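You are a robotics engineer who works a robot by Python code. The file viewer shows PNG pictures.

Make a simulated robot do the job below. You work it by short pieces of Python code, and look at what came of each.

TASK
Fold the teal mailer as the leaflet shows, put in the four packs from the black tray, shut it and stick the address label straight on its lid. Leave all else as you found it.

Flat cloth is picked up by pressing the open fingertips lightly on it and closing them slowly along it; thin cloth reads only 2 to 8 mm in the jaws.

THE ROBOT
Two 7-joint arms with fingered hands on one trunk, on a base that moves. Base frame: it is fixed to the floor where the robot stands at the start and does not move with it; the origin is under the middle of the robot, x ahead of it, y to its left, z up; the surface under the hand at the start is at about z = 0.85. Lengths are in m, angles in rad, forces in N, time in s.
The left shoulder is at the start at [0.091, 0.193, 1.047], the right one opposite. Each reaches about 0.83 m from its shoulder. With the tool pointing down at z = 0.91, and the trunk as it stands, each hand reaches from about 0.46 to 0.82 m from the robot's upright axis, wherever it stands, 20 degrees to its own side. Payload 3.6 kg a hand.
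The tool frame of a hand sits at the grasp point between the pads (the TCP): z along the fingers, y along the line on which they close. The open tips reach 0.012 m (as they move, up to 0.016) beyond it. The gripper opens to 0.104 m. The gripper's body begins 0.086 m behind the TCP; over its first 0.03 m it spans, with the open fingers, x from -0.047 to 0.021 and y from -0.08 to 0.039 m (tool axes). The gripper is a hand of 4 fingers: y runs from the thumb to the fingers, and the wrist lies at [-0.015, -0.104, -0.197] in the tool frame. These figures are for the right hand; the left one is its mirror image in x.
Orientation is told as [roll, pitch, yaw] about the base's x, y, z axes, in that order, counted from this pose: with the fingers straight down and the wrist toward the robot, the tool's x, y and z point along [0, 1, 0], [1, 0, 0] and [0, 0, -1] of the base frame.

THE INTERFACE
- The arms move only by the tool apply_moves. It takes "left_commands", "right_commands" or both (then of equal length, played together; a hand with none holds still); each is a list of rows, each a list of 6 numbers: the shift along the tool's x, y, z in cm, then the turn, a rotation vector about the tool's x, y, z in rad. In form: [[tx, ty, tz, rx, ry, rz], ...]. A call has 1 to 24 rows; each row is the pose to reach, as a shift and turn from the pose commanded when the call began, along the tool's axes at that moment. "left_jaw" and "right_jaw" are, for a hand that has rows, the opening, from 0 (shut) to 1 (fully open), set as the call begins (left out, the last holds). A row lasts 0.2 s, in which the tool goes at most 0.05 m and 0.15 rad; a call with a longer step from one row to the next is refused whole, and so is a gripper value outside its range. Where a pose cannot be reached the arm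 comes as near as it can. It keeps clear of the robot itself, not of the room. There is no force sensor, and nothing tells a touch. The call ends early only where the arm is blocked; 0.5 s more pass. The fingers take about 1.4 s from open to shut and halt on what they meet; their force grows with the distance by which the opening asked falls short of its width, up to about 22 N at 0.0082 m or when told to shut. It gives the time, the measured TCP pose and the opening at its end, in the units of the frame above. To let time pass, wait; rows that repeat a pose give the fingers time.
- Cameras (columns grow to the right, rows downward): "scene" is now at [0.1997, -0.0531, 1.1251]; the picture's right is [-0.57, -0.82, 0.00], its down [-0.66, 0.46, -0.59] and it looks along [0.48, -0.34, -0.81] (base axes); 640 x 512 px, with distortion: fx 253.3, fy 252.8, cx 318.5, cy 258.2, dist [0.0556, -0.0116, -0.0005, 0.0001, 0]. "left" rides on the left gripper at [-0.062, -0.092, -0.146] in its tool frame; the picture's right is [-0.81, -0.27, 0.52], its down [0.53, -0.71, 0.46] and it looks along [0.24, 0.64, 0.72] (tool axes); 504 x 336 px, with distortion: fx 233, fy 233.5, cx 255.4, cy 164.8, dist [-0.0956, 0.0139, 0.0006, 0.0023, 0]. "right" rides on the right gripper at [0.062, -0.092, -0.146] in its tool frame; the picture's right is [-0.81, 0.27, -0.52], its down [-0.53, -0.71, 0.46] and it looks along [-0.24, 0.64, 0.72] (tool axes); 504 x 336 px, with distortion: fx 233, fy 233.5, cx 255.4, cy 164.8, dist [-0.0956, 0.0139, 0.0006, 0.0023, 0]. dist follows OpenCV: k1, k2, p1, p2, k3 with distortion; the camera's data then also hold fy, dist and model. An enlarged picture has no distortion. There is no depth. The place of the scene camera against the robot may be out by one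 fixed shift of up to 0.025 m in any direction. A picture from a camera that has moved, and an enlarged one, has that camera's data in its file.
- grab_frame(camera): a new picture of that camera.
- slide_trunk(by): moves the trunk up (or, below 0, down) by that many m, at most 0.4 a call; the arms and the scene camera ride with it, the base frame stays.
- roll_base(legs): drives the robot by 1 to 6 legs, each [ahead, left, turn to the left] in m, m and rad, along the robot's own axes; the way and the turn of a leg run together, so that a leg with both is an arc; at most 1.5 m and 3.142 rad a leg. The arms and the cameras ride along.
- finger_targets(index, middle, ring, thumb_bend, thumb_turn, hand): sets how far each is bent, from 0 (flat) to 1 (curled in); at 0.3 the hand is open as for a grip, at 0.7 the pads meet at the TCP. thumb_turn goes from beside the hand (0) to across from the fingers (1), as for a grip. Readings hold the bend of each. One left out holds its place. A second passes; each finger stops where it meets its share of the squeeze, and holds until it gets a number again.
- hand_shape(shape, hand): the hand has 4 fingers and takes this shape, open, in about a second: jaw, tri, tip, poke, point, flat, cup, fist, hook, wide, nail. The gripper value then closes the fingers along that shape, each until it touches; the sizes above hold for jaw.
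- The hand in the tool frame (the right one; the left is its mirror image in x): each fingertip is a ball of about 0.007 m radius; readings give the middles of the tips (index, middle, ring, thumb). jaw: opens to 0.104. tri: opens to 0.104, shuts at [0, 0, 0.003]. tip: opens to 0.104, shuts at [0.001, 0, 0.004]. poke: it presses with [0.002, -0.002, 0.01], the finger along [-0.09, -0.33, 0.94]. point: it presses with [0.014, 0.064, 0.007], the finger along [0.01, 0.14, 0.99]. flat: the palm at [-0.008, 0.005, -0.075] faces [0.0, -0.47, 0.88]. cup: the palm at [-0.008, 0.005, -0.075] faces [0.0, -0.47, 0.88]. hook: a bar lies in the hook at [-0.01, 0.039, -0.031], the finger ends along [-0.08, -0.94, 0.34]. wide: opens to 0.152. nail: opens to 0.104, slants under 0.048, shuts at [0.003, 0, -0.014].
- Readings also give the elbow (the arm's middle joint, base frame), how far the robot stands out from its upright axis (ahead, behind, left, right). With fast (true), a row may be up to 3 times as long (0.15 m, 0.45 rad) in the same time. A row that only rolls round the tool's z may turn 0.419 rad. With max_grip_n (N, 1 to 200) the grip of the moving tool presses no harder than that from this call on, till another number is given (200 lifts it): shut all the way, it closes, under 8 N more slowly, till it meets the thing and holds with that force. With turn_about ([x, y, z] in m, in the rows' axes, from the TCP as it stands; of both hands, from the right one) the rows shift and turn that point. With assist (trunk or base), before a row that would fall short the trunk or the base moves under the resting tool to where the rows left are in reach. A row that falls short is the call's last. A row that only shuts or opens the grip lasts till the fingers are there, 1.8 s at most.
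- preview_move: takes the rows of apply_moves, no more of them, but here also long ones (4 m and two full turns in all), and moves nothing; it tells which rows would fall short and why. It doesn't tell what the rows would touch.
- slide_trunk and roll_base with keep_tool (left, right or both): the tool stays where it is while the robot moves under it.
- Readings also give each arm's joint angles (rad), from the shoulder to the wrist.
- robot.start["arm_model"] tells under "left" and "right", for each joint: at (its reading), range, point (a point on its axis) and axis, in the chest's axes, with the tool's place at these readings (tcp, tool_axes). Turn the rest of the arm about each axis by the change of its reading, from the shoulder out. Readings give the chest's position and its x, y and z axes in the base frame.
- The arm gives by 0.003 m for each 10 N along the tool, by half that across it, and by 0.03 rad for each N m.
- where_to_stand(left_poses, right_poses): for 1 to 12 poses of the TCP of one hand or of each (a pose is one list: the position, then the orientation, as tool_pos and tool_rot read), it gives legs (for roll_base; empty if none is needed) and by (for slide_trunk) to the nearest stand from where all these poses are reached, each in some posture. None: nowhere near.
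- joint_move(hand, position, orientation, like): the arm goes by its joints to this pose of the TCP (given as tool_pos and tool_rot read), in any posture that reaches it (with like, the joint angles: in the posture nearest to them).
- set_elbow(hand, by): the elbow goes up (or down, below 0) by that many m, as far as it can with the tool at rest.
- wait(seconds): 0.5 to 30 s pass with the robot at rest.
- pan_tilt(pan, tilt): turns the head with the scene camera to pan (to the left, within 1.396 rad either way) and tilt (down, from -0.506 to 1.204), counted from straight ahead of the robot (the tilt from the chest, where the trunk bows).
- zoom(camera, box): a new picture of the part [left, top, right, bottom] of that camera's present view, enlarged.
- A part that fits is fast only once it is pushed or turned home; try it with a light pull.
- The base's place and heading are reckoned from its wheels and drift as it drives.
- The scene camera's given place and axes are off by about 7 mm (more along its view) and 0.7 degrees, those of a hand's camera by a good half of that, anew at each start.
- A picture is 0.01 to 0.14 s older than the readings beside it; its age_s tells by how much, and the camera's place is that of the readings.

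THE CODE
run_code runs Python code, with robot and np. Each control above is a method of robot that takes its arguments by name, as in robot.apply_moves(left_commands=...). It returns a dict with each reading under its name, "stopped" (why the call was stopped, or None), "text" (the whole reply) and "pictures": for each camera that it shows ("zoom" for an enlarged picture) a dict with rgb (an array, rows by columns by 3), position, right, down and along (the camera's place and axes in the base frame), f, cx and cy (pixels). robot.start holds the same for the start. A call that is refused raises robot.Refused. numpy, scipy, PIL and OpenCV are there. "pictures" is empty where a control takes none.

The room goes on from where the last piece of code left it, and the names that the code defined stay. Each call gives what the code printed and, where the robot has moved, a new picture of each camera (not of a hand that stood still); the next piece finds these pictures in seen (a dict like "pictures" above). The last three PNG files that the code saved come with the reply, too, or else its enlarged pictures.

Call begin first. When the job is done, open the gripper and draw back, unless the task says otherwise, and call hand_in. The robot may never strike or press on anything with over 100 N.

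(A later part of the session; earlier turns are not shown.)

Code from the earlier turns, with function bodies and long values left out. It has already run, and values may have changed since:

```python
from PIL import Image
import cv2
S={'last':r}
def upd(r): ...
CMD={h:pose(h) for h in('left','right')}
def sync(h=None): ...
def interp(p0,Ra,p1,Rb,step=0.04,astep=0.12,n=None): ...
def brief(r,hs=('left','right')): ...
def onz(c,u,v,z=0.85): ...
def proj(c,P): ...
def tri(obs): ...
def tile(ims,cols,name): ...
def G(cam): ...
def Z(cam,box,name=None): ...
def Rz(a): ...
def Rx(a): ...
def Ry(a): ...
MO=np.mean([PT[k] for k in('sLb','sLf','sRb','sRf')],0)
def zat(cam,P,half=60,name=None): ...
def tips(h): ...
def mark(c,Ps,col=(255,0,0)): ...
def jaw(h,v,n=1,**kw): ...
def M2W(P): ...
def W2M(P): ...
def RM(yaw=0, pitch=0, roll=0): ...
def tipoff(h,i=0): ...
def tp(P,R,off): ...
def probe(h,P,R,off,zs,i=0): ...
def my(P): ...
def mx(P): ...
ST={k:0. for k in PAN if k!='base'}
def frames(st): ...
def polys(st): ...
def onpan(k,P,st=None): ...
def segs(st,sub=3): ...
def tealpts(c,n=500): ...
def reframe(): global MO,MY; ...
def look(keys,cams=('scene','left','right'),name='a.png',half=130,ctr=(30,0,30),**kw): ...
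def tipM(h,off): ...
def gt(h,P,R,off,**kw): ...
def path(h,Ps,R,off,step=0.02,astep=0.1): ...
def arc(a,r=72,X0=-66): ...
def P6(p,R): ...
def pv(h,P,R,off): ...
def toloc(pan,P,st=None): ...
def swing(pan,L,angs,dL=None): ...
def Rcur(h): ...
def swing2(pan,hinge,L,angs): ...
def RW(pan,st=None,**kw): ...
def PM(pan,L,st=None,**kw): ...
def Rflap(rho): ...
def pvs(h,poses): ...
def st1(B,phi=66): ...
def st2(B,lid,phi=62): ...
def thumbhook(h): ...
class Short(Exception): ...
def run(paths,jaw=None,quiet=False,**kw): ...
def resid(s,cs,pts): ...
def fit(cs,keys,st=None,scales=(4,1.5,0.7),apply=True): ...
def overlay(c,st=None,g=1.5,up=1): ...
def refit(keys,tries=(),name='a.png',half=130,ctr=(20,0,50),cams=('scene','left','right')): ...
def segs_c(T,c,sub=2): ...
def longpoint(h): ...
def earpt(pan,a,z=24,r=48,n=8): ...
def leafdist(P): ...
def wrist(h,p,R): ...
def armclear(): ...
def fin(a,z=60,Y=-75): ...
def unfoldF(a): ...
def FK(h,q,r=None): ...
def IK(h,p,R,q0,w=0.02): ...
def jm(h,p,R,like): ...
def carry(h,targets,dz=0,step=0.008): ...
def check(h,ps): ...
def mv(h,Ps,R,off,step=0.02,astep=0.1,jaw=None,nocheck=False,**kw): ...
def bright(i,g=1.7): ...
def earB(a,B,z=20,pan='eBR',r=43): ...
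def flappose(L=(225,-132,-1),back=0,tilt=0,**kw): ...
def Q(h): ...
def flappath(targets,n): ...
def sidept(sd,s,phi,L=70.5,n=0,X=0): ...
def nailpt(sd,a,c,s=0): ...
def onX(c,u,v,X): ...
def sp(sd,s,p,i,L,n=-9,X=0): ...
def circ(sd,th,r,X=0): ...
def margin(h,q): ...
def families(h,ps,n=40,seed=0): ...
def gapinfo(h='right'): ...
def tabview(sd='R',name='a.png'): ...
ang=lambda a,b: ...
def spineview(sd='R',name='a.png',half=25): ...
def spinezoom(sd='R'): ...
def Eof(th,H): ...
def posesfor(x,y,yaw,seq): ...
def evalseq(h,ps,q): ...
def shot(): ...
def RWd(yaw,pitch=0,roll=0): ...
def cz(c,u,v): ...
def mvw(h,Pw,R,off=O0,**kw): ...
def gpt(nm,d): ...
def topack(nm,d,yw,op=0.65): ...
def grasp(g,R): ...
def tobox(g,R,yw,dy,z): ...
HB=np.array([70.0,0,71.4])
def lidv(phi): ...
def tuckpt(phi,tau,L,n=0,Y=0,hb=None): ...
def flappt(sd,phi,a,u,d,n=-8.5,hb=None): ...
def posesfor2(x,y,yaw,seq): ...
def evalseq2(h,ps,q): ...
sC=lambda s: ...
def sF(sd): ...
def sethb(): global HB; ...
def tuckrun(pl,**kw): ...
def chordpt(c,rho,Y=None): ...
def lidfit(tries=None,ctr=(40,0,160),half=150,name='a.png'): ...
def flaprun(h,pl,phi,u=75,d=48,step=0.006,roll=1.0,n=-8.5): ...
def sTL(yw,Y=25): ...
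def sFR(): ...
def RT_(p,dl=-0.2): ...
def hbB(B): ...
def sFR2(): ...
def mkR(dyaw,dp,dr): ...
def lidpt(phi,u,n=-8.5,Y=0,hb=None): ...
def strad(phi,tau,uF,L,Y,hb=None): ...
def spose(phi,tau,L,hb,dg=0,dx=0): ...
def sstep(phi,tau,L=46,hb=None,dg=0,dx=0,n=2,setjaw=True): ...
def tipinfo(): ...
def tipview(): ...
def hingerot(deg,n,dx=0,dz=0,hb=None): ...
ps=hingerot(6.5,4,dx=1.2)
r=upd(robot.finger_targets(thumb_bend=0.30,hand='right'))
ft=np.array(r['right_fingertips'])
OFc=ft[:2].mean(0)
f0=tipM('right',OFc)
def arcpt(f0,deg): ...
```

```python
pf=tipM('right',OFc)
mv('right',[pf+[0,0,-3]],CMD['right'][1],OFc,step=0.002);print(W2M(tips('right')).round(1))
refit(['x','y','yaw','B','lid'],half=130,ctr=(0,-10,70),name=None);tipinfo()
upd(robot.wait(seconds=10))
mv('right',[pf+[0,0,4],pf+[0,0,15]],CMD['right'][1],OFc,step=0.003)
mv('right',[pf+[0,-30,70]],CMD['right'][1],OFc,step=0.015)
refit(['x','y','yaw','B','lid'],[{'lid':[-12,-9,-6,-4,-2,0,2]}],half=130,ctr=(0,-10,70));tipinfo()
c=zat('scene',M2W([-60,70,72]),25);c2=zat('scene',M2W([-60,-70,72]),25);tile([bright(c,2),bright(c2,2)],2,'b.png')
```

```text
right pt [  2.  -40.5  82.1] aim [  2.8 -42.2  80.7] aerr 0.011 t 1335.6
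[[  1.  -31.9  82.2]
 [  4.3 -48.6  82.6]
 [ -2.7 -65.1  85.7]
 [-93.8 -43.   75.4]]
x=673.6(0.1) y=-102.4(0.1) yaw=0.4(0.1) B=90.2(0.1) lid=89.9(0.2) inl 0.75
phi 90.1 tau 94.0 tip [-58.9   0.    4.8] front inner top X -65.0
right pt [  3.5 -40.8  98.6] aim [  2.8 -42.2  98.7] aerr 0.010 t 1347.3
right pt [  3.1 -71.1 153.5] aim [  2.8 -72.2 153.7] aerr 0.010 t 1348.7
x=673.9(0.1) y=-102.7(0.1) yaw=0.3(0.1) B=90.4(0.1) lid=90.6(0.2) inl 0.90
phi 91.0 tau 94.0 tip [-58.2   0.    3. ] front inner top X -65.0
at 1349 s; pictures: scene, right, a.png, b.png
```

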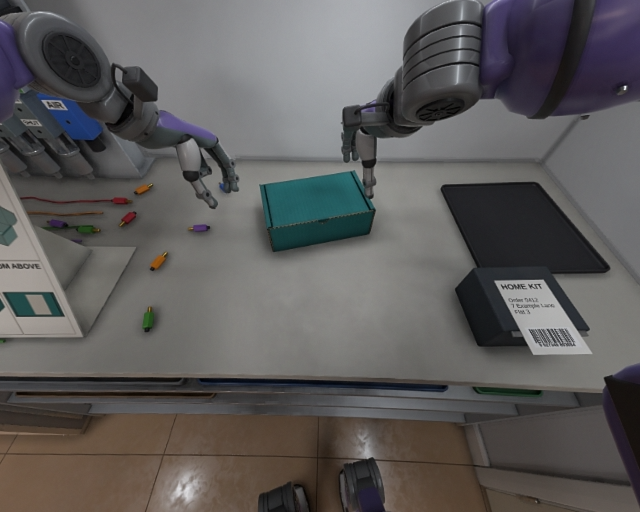

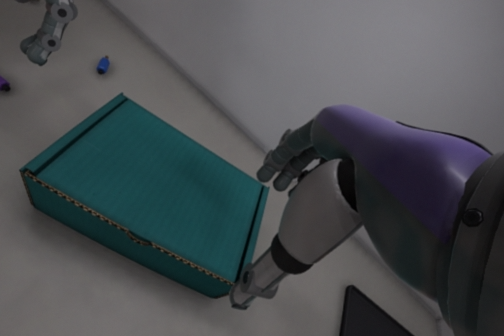

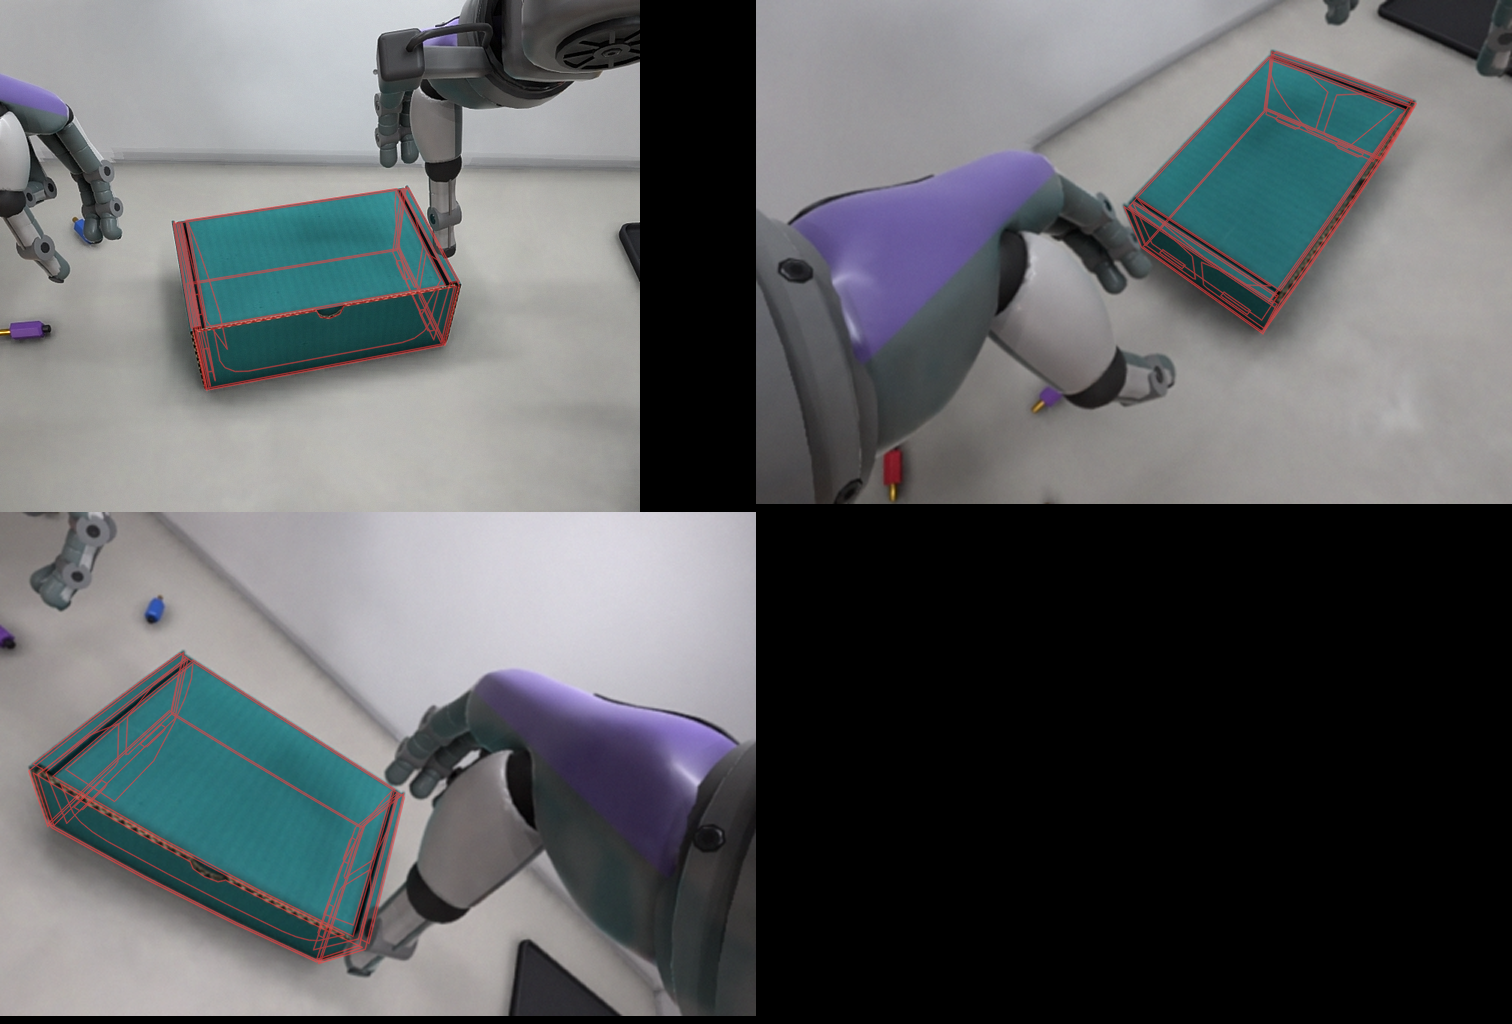

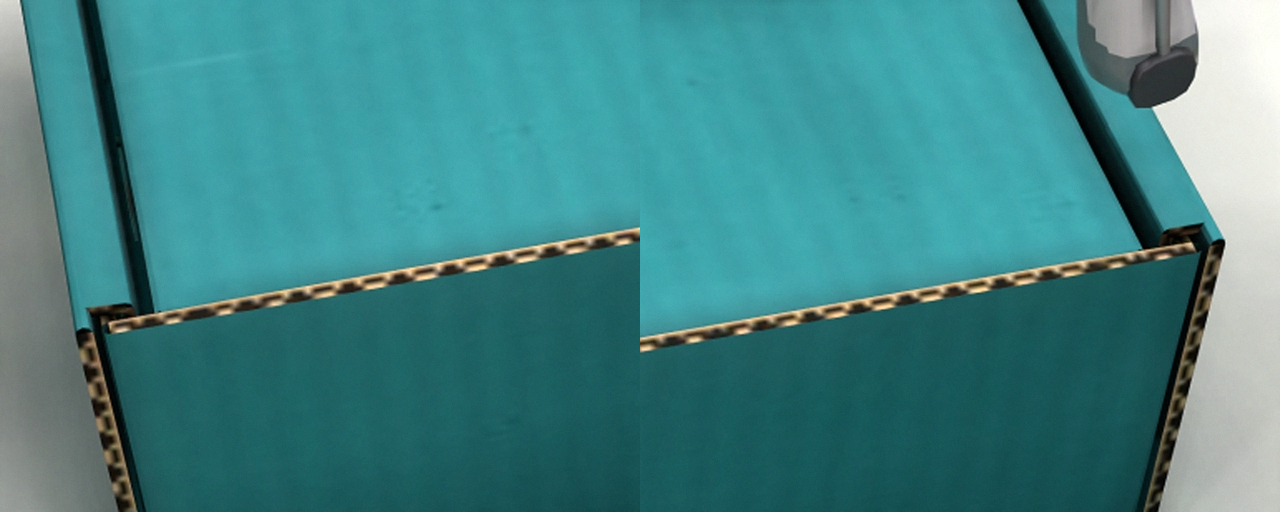

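View /workdir/runs/start0/leaflet.png

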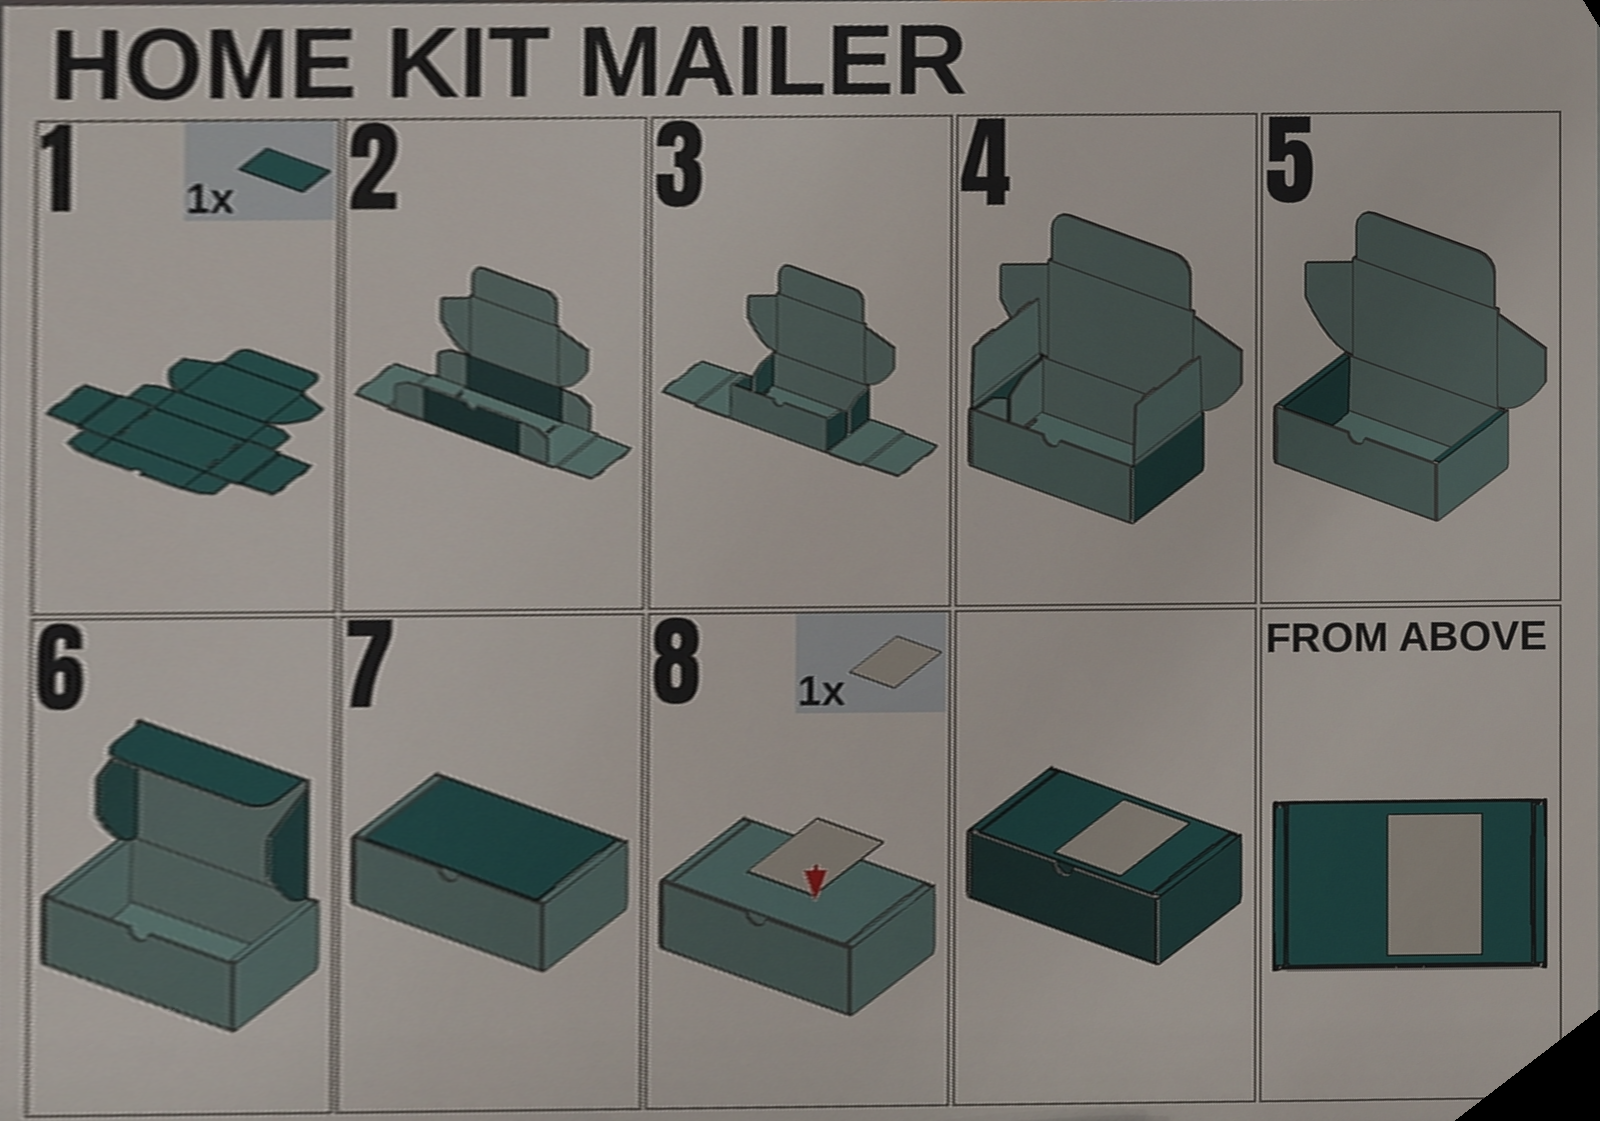

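```python
BOX=dict(ST);reframe()
c=Z('scene',[440,250,610,386]);S['lab0']=c
Image.fromarray(cv2.resize(bright(c,1.3),None,fx=1.8,fy=1.8,interpolation=cv2.INTER_CUBIC)).save('a.png');print(c['position'],S['last']['chest position'])
import os;print(os.getcwd(),sorted(os.listdir('.')))
```

```text
[ 0.2673 -0.0122  1.2781] [0.1355, -0.0001, 1.201]
/workdir/runs/start0 ['.link', '.mark', '.new', '.shown', 'a.png', 'b.png', 'c.png', 'leaflet.png', 'now.json', 'pics', 'printed.txt']
at 1349 s; pictures: a.png
```

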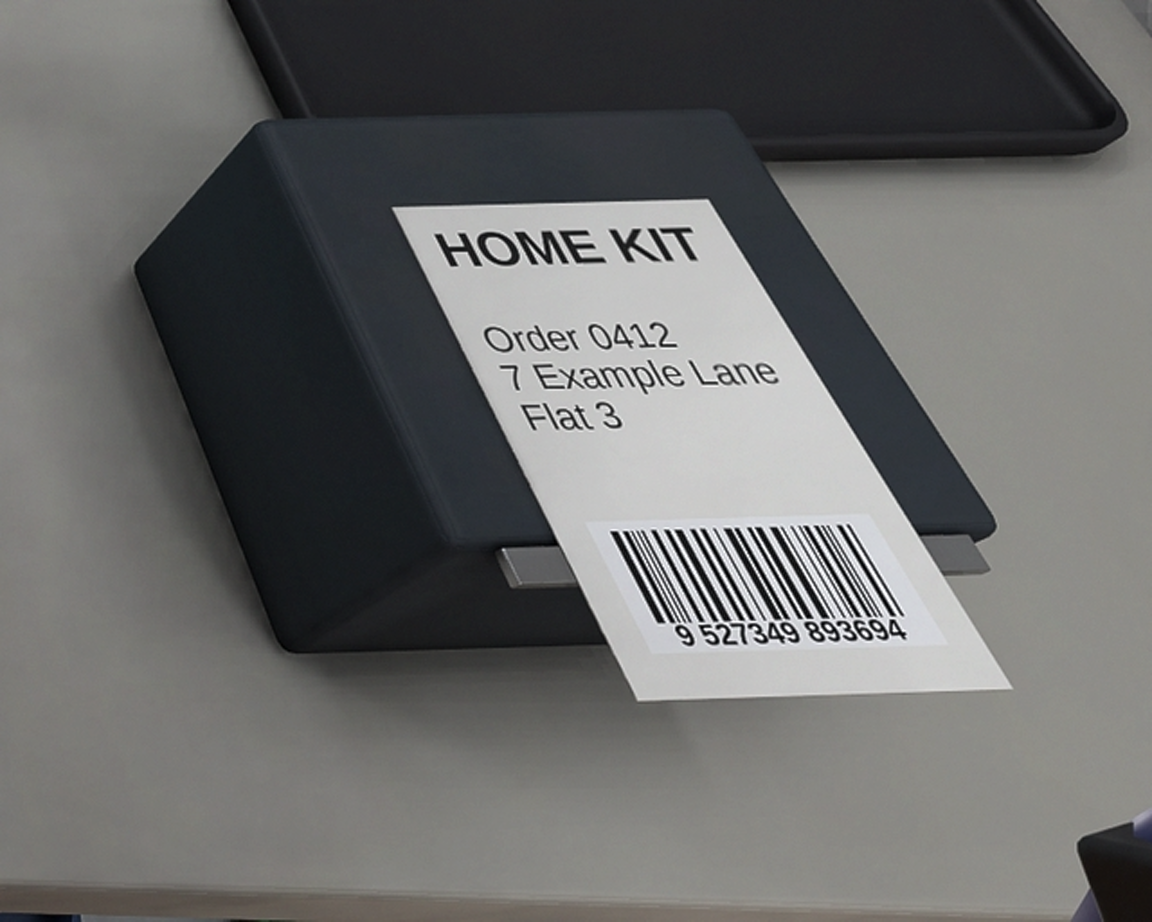

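```python
c=S['lab0'];px=np.array([[391,207],[709,199],[1013,689],[639,701]])/1.8
for z in [0.915,0.925,0.935]:
    P=np.array([onz(c,*p,z) for p in px]);print(z,P[:,:2].round(4).tolist(),[round(np.linalg.norm(P[i]-P[(i+1)%4])*1000,1) for i in range(4)])
P=np.array([onz(c,*p,0.925) for p in px]);ax_=(P[0]+P[1]-P[2]-P[3]);print(np.degrees(np.arctan2(ax_[1],ax_[0])))
print(Q('right'),S['last'].keys())
E=(P[2]+P[3])/2;yl=np.arctan2(ax_[1],ax_[0])
for back in [0,0.12,0.2,0.28]:
  for pt in [-1.25,-1.5]:
    R=RWd(yl,pt);p=E+[back,0,0];out=[]
    for q0 in [Q('right'),np.array([0.7,0.5,-0.5,1.5,0,0,0]),np.array([0.2,0.3,0,1.5,-1.5,-1,2]),np.array([1.5,0.5,-1.5,1.5,-1,-1.5,1.8])]:
        q,e=IK('right',p,R,q0);out.append((round(margin('right',q),2) if e<0.003 else -1,q.round(2).tolist(),(FK('right',q)[2][3]-[back,0,0]).round(2).tolist()))
    print(back,pt,max(out))
```

```text
0.915 [[0.4131, -0.3417], [0.3972, -0.4181], [0.2835, -0.3943], [0.2991, -0.3186]] [np.float64(78.0), np.float64(116.2), np.float64(77.3), np.float64(116.3)]
0.925 [[0.4091, -0.3327], [0.3936, -0.4069], [0.2831, -0.3838], [0.2983, -0.3102]] [np.float64(75.9), np.float64(113.0), np.float64(75.2), np.float64(113.1)]
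0.935 [[0.4051, -0.3236], [0.39, -0.3958], [0.2826, -0.3732], [0.2974, -0.3017]] [np.float64(73.7), np.float64(109.8), np.float64(73.0), np.float64(109.9)]
-11.658195877215904
[-0.66   2.271  0.988  2.051  0.944 -0.988  1.421] dict_keys(['stopped', 'text', 'time_s', 'left_tool_pos', 'left_tool_rot', 'left_finger_gap', 'left_shape', 'left_bend', 'left_fingertips', 'left_joint angles', 'left_elbow', 'right_tool_pos', 'right_tool_rot', 'right_finger_gap', 'right_shape', 'right_bend', 'right_fingertips', 'right_joint angles', 'right_elbow', "right joints allow a turn about the tool's z of", 'trunk travel left (down, up)', 'robot x, y, heading', 'stands out', 'chest position', 'chest axes', 'head pan, tilt', 'pictures'])
0 -1.25 (np.float64(0.36), [-0.79, 0.04, 0.42, 2.14, 0.28, 0.92, 0.19], [-0.13, -0.22, 1.07])
0 -1.5 (np.float64(0.5), [-0.66, 0.12, 0.34, 1.95, 0.33, 1.23, 0.11], [-0.11, -0.24, 1.03])
0.12 -1.25 (np.float64(0.34), [-0.44, 0.09, 0.4, 2.18, 0.25, 0.55, 0.12], [-0.19, -0.23, 0.98])
0.12 -1.5 (np.float64(0.54), [-0.33, 0.13, 0.33, 1.96, 0.28, 0.91, 0.06], [-0.16, -0.24, 0.95])
0.2 -1.25 (np.float64(0.41), [-0.17, 1.11, -0.36, 2.1, -1.61, -1.26, 2.31], [-0.11, -0.47, 1.06])
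0.2 -1.5 (np.float64(0.57), [-0.1, 0.17, 0.28, 1.88, 0.28, 0.76, 0.02], [-0.18, -0.25, 0.92])
0.28 -1.25 (np.float64(0.56), [0.03, 0.73, -0.13, 1.96, -1.72, -0.75, 2.28], [-0.19, -0.4, 0.97])
0.28 -1.5 (np.float64(0.6), [0.15, 0.2, 0.23, 1.72, 0.27, 0.68, -0.02], [-0.19, -0.26, 0.89])
at 1349 s; pictures: none, as the robot has not moved
```

```python
r=S['last'];print(r['stands out'],r['robot x, y, heading'],r['trunk travel left (down, up)'])
ps=interp(*CMD['right'],np.array([0.60,-0.22,1.06]),RWd(0.1,-0.5),0.025,0.1);check('right',ps);run({'right':ps});brief(S['last'],['right'])
upd(robot.pan_tilt(pan=-1.39,tilt=0.95));c1=G('scene')
upd(robot.pan_tilt(pan=1.39,tilt=0.95));c2=G('scene')
upd(robot.pan_tilt(pan=-0.25,tilt=0.95))
tile([bright(c2,1.4),bright(c1,1.4)],2,'a.png')
```

```text
[0.641, 0.26, 0.424, 0.49] [0.0887, -0.0014, 0.002] [-0.421, 0.115]
right at [ -75.3 -118.4  209.1]
right pos [ 0.5991 -0.2214  1.0596] rot [-0.005 -0.5    0.108] gap 0.0815 elbow [0.2503, -0.4905, 1.2316] q [-0.588, 1.826, 0.948, 2.412, 0.41, -0.942, 1.463]
at 1357 s; pictures: scene, right, a.png
```

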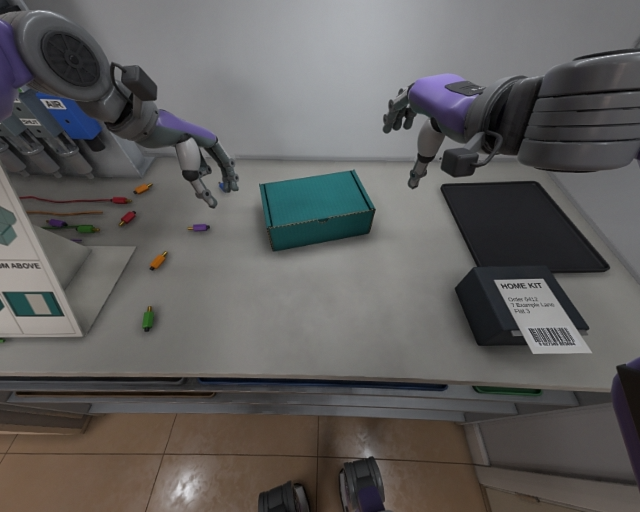

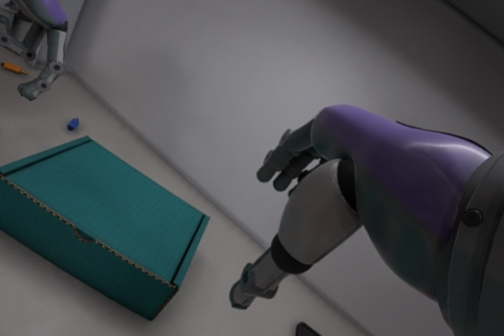

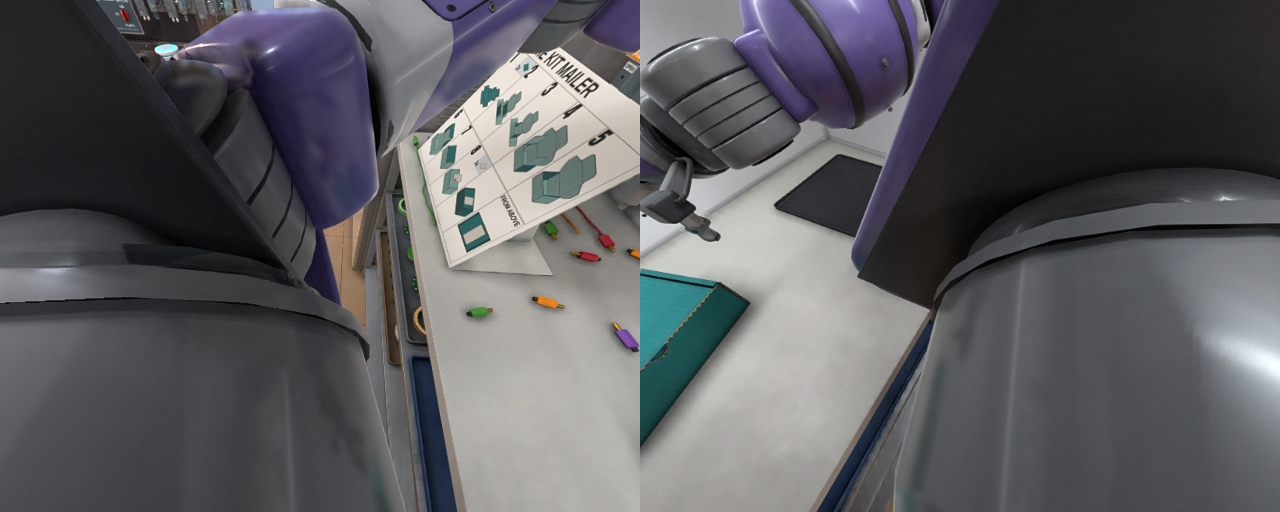

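```python
r=upd(robot.roll_base(legs=[[-0.089,0,0]]));sync();print(r['robot x, y, heading'],r['stopped'])
r=upd(robot.slide_trunk(by=0.03));sync();print(r['chest position']);brief(r)
c=zat('scene',np.array([0.345,-0.36,0.925]),70);S['lab1']=c
Image.fromarray(cv2.resize(bright(c,1.3),None,fx=1.8,fy=1.8,interpolation=cv2.INTER_CUBIC)).save('a.png')
def wpath(h,L,step=0.025,astep=0.1):
    out=[];p,R=CMD[h]
    for p2,R2 in L: out+=interp(p,R,np.array(p2,float),R2,step,astep);p,R=np.array(p2,float),R2
    return out
L=[((0.50,-0.28,1.01),RWd(-0.1,-1.0)),((0.42,-0.33,1.005),RWd(yl,-1.3)),((0.25,-0.335,1.0),RWd(yl,-1.3)),((0.24,-0.335,0.93),RWd(yl,-1.3)),((0.295,-0.348,0.925),RWd(yl,-1.3))]
ps=wpath('right',L);q=Q('right')
for p,R in ps[::2]+[ps[-1]]:
    q,e=IK('right',p,R,q);print(p.round(3),q.round(2),round(e,3),FK('right',q)[2][3].round(2))
print(pvs('right',ps[::-1][::1 if len(ps)<=24 else 2][::-1]))
```

```text
[-0.0, -0.0018, 0.004] None
[0.0358, 0.0009, 1.2347]
left pos [0.5655 0.0718 1.012 ] rot [-0.301  0.195 -0.504] gap 0.044 elbow [0.3229, 0.3451, 1.1656] q [1.689, 0.597, -1.182, 1.445, 1.428, -1.255, 0.391]
right pos [ 0.511  -0.2204  1.0883] rot [-0.002 -0.498  0.108] gap 0.0811 elbow [0.1645, -0.4786, 1.2985] q [-0.415, 1.93, 0.653, 2.375, 0.347, -0.88, 1.621]
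[ 0.509 -0.23   1.075] [-0.52  1.88  0.65  2.4   0.11 -0.94  1.72] 0.0 [ 0.16 -0.48  1.28]
[ 0.506 -0.25   1.049] [-0.73  1.85  0.63  2.4  -0.33 -1.1   1.95] 0.001 [ 0.16 -0.49  1.25]
[ 0.502 -0.27   1.023] [-0.95  1.91  0.6   2.33 -0.67 -1.33  2.16] 0.0 [ 0.18 -0.48  1.23]
[ 0.48  -0.293  1.009] [-1.12  1.94  0.57  2.26 -0.91 -1.57  2.27] 0.0 [ 0.18 -0.48  1.21]
[ 0.44  -0.318  1.006] [-1.14  2.02  0.36  2.23 -1.06 -1.9   2.37] 0.001 [ 0.2  -0.47  1.21]
[ 0.396 -0.331  1.004] [-1.14  1.97  0.22  2.26 -1.21 -2.    2.37] 0.041 [ 0.18 -0.48  1.2 ]
[ 0.347 -0.332  1.003] [-1.14  1.85  0.1   2.32 -1.38 -2.    2.33] 0.061 [ 0.15 -0.49  1.2 ]
[ 0.299 -0.334  1.001] [-1.14  1.68 -0.    2.35 -1.59 -1.93  2.3 ] 0.074 [ 0.09 -0.5   1.2 ]
[ 0.25  -0.335  1.   ] [-0.85  1.27 -0.28  2.3  -1.87 -1.74  2.31] 0.001 [-0.03 -0.49  1.17]
[ 0.243 -0.335  0.953] [-0.67  1.1  -0.4   2.13 -1.94 -1.64  2.4 ] 0.0 [-0.06 -0.47  1.13]
[ 0.258 -0.339  0.928] [-0.55  1.04 -0.43  2.03 -1.94 -1.58  2.45] 0.0 [-0.07 -0.46  1.11]
[ 0.295 -0.348  0.925] [-0.46  1.04 -0.41  2.   -1.87 -1.49  2.46] 0.0 [-0.05 -0.46  1.1 ]
[ 0.295 -0.348  0.925] [-0.46  1.04 -0.41  2.   -1.87 -1.49  2.46] 0.0 [-0.05 -0.46  1.1 ]
right hand would fall short: row 10, 11, 12, 13, 14, 15, 16, 17, 18, 19, 20, 21, 22, 23 (row 10: joint 1, 6 at its end (1 is at the shoulder); short by 0.008 m and 0.035 rad; another posture of the arm reaches the last pose; with assist the robot looks for a place from which the rows are in reach)
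at 1359 s; pictures: scene, right, left, a.png
```

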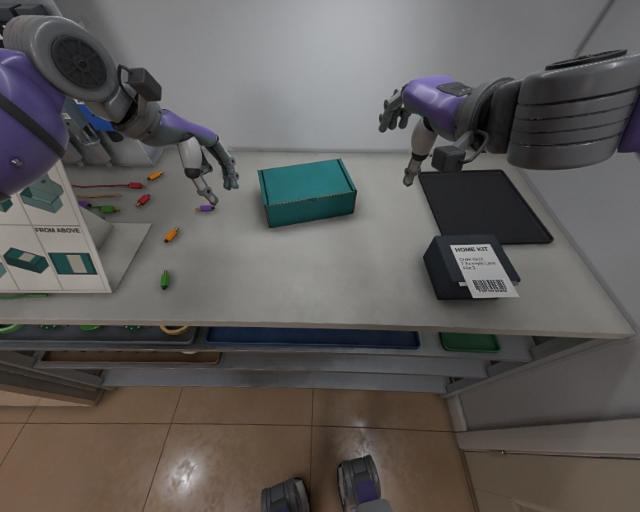

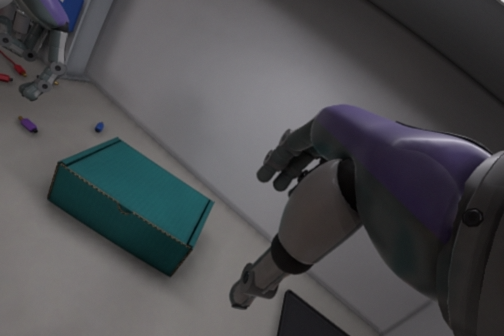

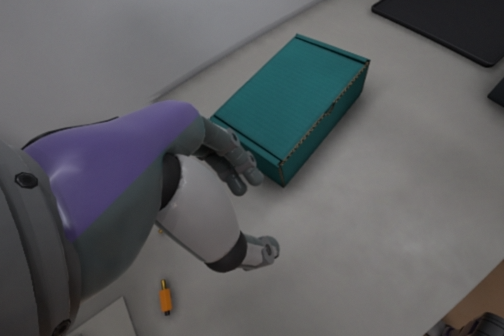

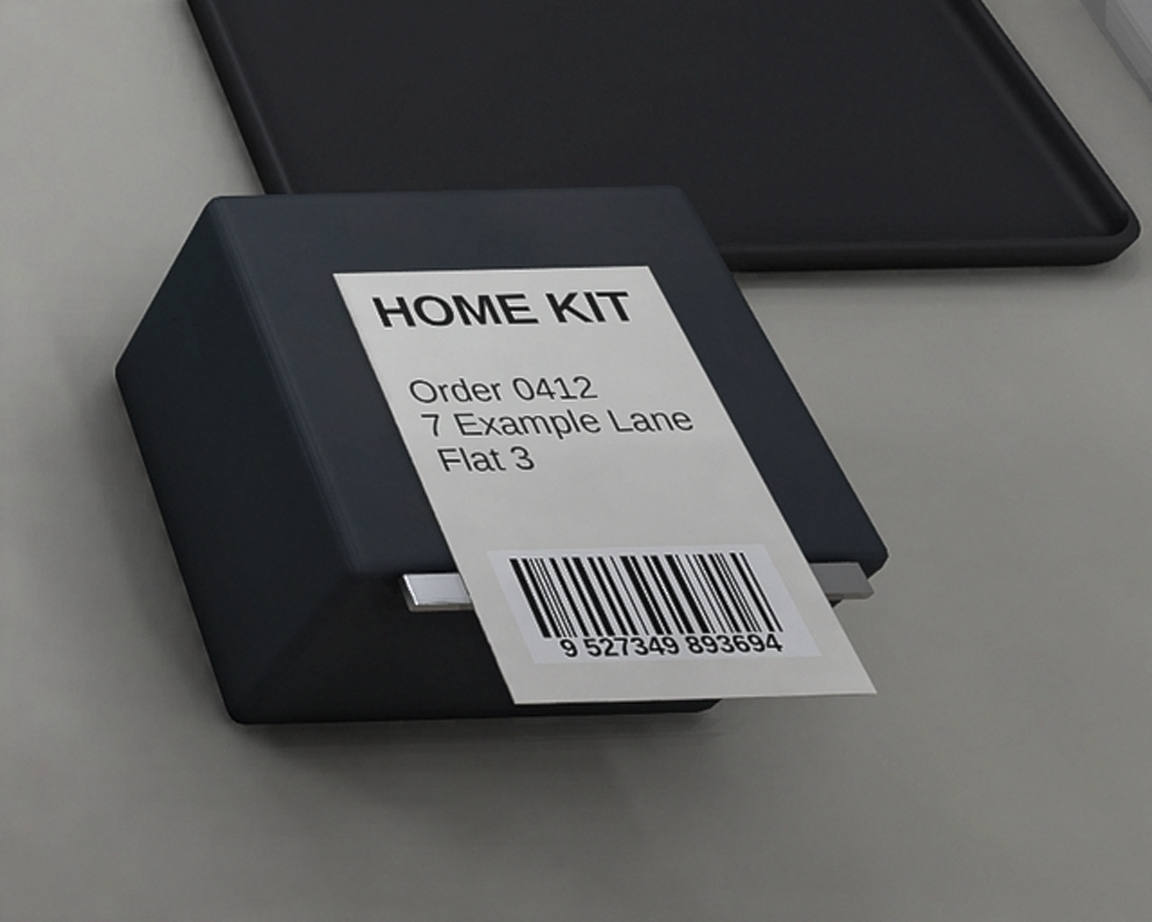

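```python
def corners_white(c,px0,thr=None):
    g=c['rgb'].astype(float).mean(2);out=[];px0=np.array(px0,float);lines=[]
    from scipy.ndimage import map_coordinates
    for i in range(4):
        a,b=px0[i],px0[(i+1)%4];d=(b-a)/np.linalg.norm(b-a);n=np.array([-d[1],d[0]]);pts=[]
        for s in np.linspace(0.06,0.94,30):
            ts=np.arange(-4,4.01,0.25);Q_=a+(b-a)*s+ts[:,None]*n;v=map_coordinates(g,[Q_[:,1],Q_[:,0]],order=1);dv=np.abs(np.gradient(v));dv=np.where(dv>0.5*dv.max(),dv,0)
            pts.append(a+(b-a)*s+n*(dv@ts/dv.sum()))
        vx,vy,x0,y0=cv2.fitLine(np.array(pts,np.float32),cv2.DIST_HUBER,0.5,0.01,0.01).ravel();lines.append(np.cross([x0,y0,1],[x0+vx,y0+vy,1]))
    for i in range(4):
        p=np.cross(lines[i-1],lines[i]);out.append(p[:2]/p[2])
    return np.array(out)
k0=corners_white(S['lab0'],px);k1=corners_white(S['lab1'],np.array([[332,273],[649,266],[877,693],[515,703]])/1.8)
LC=np.array([tri([(S['lab0'],*a),(S['lab1'],*b)])[0] for a,b in zip(k0,k1)]);print(LC.round(4),[round(np.linalg.norm(LC[i]-LC[(i+1)%4])*1000,1) for i in range(4)])
c=S['lab1']
for nm,p_,z in [('barL',(413,611),LC[:,2].mean()-0.002),('barR',(873,592),LC[:,2].mean()-0.002),('topFL',(345,572),LC[:,2].mean()),('baseFL',(235,722),0.849)]: print(nm,onz(c,p_[0]/1.8,p_[1]/1.8,z).round(4))
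c=G('scene');print([onz(c,*p,0).round(3) for p in [(445,395),(460,440),(478,508)]])
for qs_ in [np.array([0.2,0.9,-0.3,2.2,-0.8,-0.9,2.0]),np.array([0.6,0.6,-0.3,2.0,-1.0,-0.6,2.0]),np.array([0.8,0.3,0,2.0,0.5,0.3,0.2])]:
    q=qs_;print('--')
    for p,R in [CMD['right']]+ps[5::4]+[ps[-1]]:
        q,e=IK('right',p,R,q);print(p.round(3),q.round(2),round(e,3),FK('right',q)[2][3].round(2))
```

```text
[[ 0.4107 -0.336   0.9212]
 [ 0.3951 -0.4107  0.9213]
 [ 0.2834 -0.3874  0.9215]
 [ 0.2989 -0.3133  0.9207]] [np.float64(76.3), np.float64(114.2), np.float64(75.7), np.float64(114.1)]
barL [ 0.324  -0.3057  0.9192]
barR [ 0.3051 -0.4049  0.9192]
topFL [ 0.3352 -0.2952  0.9212]
baseFL [ 0.3347 -0.2988  0.849 ]
[array([ 0.21 , -0.613,  0.   ]), array([ 0.051, -0.586,  0.   ]), array([-0.138, -0.536,  0.   ])]
--
[ 0.511 -0.22   1.088] [ 0.96  1.13 -0.49  2.37  0.51 -1.16  0.92] 0.002 [ 0.15 -0.47  1.12]
[ 0.5  -0.28  1.01] [ 0.37  1.17 -0.57  2.26 -0.88 -0.99  1.8 ] 0.002 [ 0.08 -0.47  1.09]
[ 0.42  -0.33   1.005] [ 0.1   1.27 -0.67  2.19 -1.45 -1.41  2.2 ] 0.0 [ 0.05 -0.48  1.12]
[ 0.323 -0.333  1.002] [-0.14  1.42 -0.81  2.3  -1.62 -1.74  2.25] 0.0 [ 0.04 -0.5   1.16]
[ 0.247 -0.335  0.977] [-0.28  1.37 -0.92  2.22 -1.82 -1.91  2.28] 0.0 [ 0.02 -0.49  1.15]
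[ 0.277 -0.344  0.927] [-0.16  1.23 -0.9   2.02 -1.77 -1.78  2.38] 0.0 [ 0.01 -0.48  1.11]
[ 0.295 -0.348  0.925] [-0.12  1.23 -0.88  2.   -1.74 -1.74  2.4 ] 0.0 [ 0.01 -0.48  1.11]
--
[ 0.511 -0.22   1.088] [ 1.01  1.17 -0.56  2.37  0.51 -1.14  0.97] 0.002 [ 0.15 -0.47  1.13]
[ 0.5  -0.28  1.01] [ 0.48  1.22 -0.72  2.26 -0.88 -1.04  1.85] 0.001 [ 0.09 -0.48  1.11]
[ 0.42  -0.33   1.005] [ 0.24  1.31 -0.83  2.19 -1.42 -1.46  2.21] 0.0 [ 0.06 -0.49  1.12]
[ 0.323 -0.333  1.002] [ 0.02  1.44 -0.98  2.3  -1.61 -1.77  2.25] 0.0 [ 0.05 -0.5   1.16]
[ 0.247 -0.335  0.977] [-0.12  1.39 -1.1   2.22 -1.81 -1.95  2.27] 0.0 [ 0.03 -0.49  1.15]
[ 0.277 -0.344  0.927] [-0.03  1.26 -1.07  2.02 -1.74 -1.84  2.37] 0.0 [ 0.02 -0.48  1.11]
[ 0.295 -0.348  0.925] [ 0.01  1.26 -1.04  2.   -1.71 -1.79  2.39] 0.0 [ 0.02 -0.48  1.11]
--
[ 0.511 -0.22   1.088] [ 0.76  0.76 -0.12  2.37  0.5  -1.36  0.54] 0.001 [ 0.16 -0.4   1.02]
[ 0.5  -0.28  1.01] [ 0.13  0.25  0.17  2.26 -0.05 -0.4   0.33] 0.001 [ 0.01 -0.27  0.93]
[ 0.42  -0.33   1.005] [-0.12  0.05  0.37  2.19 -0.04  0.23  0.28] 0.0 [-0.07 -0.22  0.94]
[ 0.323 -0.333  1.002] [-0.44 -0.03  0.46  2.3  -0.    0.45  0.34] 0.0 [-0.16 -0.2   1.  ]
[ 0.247 -0.335  0.977] [-0.64 -0.1   0.49  2.22  0.02  0.75  0.38] 0.0 [-0.2  -0.18  1.05]
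[ 0.277 -0.344  0.927] [-0.48 -0.05  0.46  2.02 -0.    0.78  0.34] 0.0 [-0.17 -0.19  1.01]
[ 0.295 -0.348  0.925] [-0.43 -0.03  0.45  2.   -0.01  0.74  0.34] 0.0 [-0.16 -0.2   1.  ]
at 1359 s; pictures: none, as the robot has not moved
```

```python
upd(robot.hand_shape(shape='tri',hand='right'));jaw('right',0.3,n=2)
r=upd(robot.set_elbow(hand='right',by=-0.28));brief(r,['right']);print(r['text'][:300])
ps=wpath('right',[((0.51,-0.24,1.04),RWd(0.0,-0.85))]);check('right',ps);run({'right':ps});brief(S['last'],['right'])
r=upd(robot.set_elbow(hand='right',by=-0.12));brief(r,['right'])
```

```text
right pos [ 0.5112 -0.2206  1.0887] rot [-0.005 -0.497  0.105] gap 0.0311 elbow [0.157, -0.4888, 1.2351] q [-1.023, 1.808, 1.36, 2.379, 0.452, -0.972, 1.347]
time_s: 1363.8
left_tool_pos: [0.5651, 0.0715, 1.0133]
left_tool_rot: [-0.299, 0.194, -0.505]
left_finger_gap: 0.044
left_shape: tri
left_bend: [0.53, 0.53, 0.95, 0.52, 1.0]
left_fingertips: [[-0.0082, 0.0292, 0.0038], [0.0101, 0.0286, 0.0033], [0.0249, -0.0066, -0.0564], [0.0003, -0.0298, 0.0027]]

right at [-164.5 -137.8  191.3]
right pos [ 0.51   -0.2412  1.0418] rot [-0.001 -0.853 -0.002] gap 0.0311 elbow [0.1634, -0.4859, 1.2118] q [-1.18, 1.848, 1.004, 2.372, -0.517, -1.171, 1.957]
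right pos [ 0.5101 -0.2413  1.0418] rot [-0.001 -0.853  0.   ] gap 0.0311 elbow [0.1634, -0.4859, 1.2118] q [-1.18, 1.847, 1.004, 2.372, -0.515, -1.169, 1.955]
at 1366 s; pictures: scene, right
```

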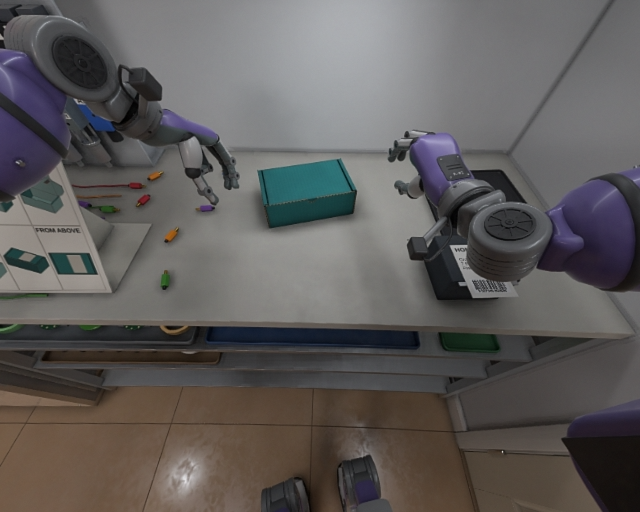

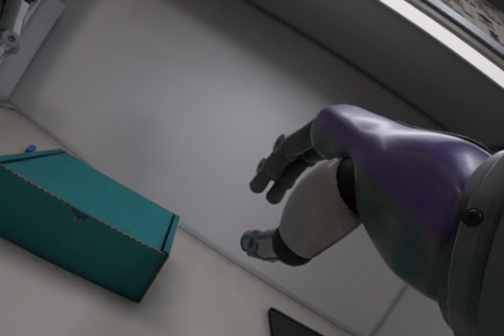

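```python
ps=wpath('right',[((0.51,-0.25,1.075),RWd(0.0,-0.55))]);check('right',ps);run({'right':ps})
r=upd(robot.roll_base(legs=[[0,0.08,0]]));sync();print(r['robot x, y, heading'],r['stopped']);armclear()
ps=wpath('right',[((0.485,-0.275,1.075),RWd(0.0,-0.55))]);check('right',ps);run({'right':ps});brief(S['last'],['right'])
r=upd(robot.set_elbow(hand='right',by=-0.3));brief(r,['right'])
```

```text
right at [-164.7 -146.2  226.4]
[-0.0001, 0.0779, 0.004] None
left forearm axis to leaflet 0.152 wrist [0.542 0.249 1.212] elbow [0.3182 0.4254 1.1649] | right elbow [0.1449, -0.41, 1.2528]
right at [-187.2 -172.8  224.7]
right pos [ 0.4875 -0.2763  1.0752] rot [-0.004 -0.554  0.005] gap 0.0311 elbow [0.0377, -0.4269, 1.2071] q [-0.733, 1.41, 0.991, 2.283, 0.426, -0.649, 1.129]
right pos [ 0.4865 -0.2753  1.076 ] rot [ 0.001 -0.547 -0.003] gap 0.0311 elbow [0.144, -0.2232, 0.9516] q [0.607, 0.309, 0.56, 2.286, 0.62, -1.464, -0.182]
at 1373 s; pictures: scene, right, left
```

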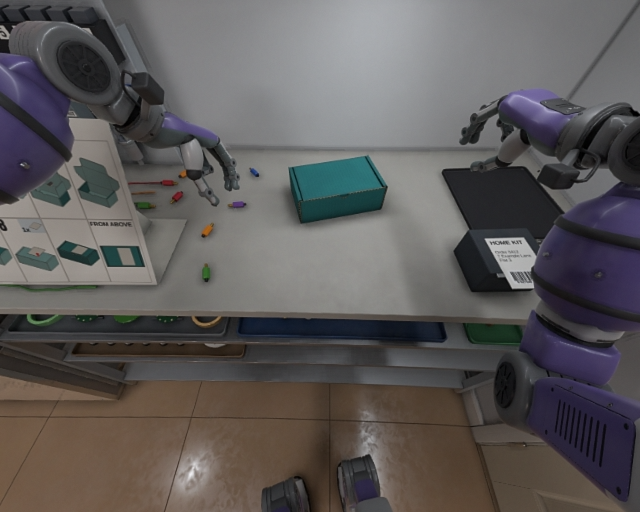

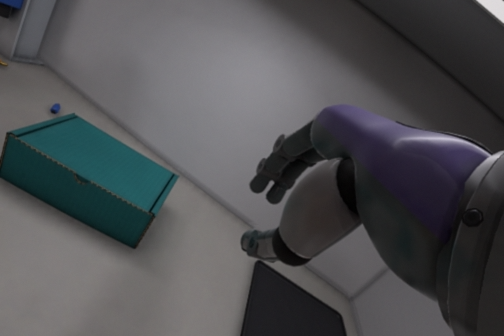

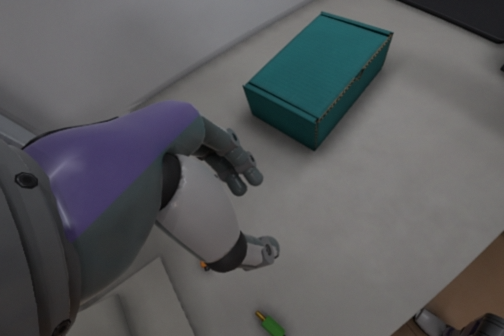

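```python
ps=wpath('right',[((0.40,-0.315,1.035),RWd(-0.1,-1.0))]);check('right',ps);run({'right':ps});brief(S['last'],['right'])
if S['last']['right_elbow'][1]>-0.36:
    ps=wpath('right',[((0.31,-0.33,1.015),RWd(-0.17,-1.2))]);check('right',ps);run({'right':ps});brief(S['last'],['right'])
if S['last']['right_elbow'][1]>-0.36:
    ps=wpath('right',[((0.245,-0.338,0.985),RWd(yl,-1.3))]);check('right',ps);run({'right':ps});brief(S['last'],['right'])
print(S['last']['stands out'])
```

```text
right at [-277.6 -212.3  186.5]
right pos [ 0.3973 -0.3163  1.037 ] rot [ 0.001 -1.001 -0.103] gap 0.0311 elbow [-0.07, -0.1943, 0.9557] q [-0.113, 0.197, 0.735, 2.33, 1.206, -0.449, -0.616]
right at [-364.2 -227.   165.5]
right pos [ 0.3107 -0.3314  1.016 ] rot [ 0.006 -1.2   -0.176] gap 0.0311 elbow [-0.1783, -0.2798, 1.1009] q [-0.766, 0.515, 0.531, 2.246, 0.97, 0.607, -0.234]
right at [-428.9 -233.9  137.3]
right pos [ 0.2461 -0.3386  0.9878] rot [-0.014 -1.299 -0.186] gap 0.0311 elbow [-0.1943, -0.2648, 1.116] q [-0.853, 0.469, 0.428, 2.084, 0.775, 0.962, -0.087]
[0.641, 0.268, 0.42, 0.454]
at 1377 s; pictures: scene, right
```

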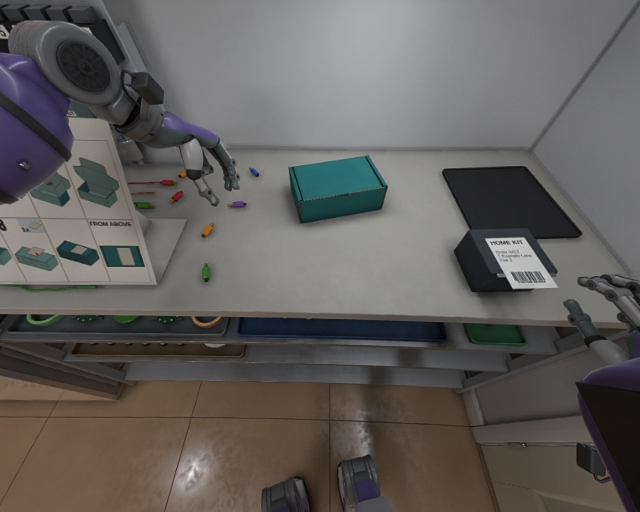

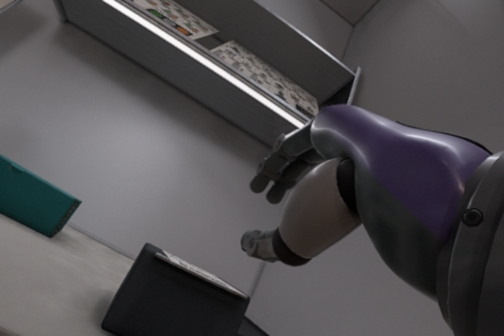

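```python
ps=wpath('right',[((0.245,-0.340,0.935),RWd(yl,-1.3)),((0.258,-0.343,0.926),RWd(yl,-1.3))],step=0.015);check('right',ps);run({'right':ps});brief(S['last'],['right'])
upd(robot.pan_tilt(pan=-0.7,tilt=0.95))
c=zat('scene',np.array([0.33,-0.355,0.921]),70);c2=zat('right',np.array([0.315,-0.352,0.921]),75);S['lab2']=c;S['labR']=c2
def mark(c,Ps,g=1.4,up=1.5,col=(255,0,0)):
    im=cv2.resize(bright(c,g),None,fx=up,fy=up,interpolation=cv2.INTER_CUBIC)
    for u,v in (proj(c,Ps)+.5)*up-.5:
        if np.isfinite(u): cv2.drawMarker(im,(int(round(u)),int(round(v))),col,0,11,1)
    return im
Ps=np.vstack([LC,tips('right')[[0,1,3]]]);print(Ps.round(4))
tile([mark(c,Ps,1.3,1.3),mark(c2,Ps,2,1.6)],2,'a.png')
```

```text
right at [-417.9 -237.7   77.7]
right pos [ 0.2571 -0.3423  0.9282] rot [-0.016 -1.299 -0.184] gap 0.0311 elbow [-0.1671, -0.2691, 1.0786] q [-0.682, 0.496, 0.293, 1.868, 0.717, 1.035, -0.068]
[[ 0.4107 -0.336   0.9212]
 [ 0.3951 -0.4107  0.9213]
 [ 0.2834 -0.3874  0.9215]
 [ 0.2989 -0.3133  0.9207]
 [ 0.2685 -0.3354  0.9501]
 [ 0.2645 -0.3534  0.9488]
 [ 0.2544 -0.3421  0.906 ]]
at 1380 s; pictures: scene, right, a.png
```

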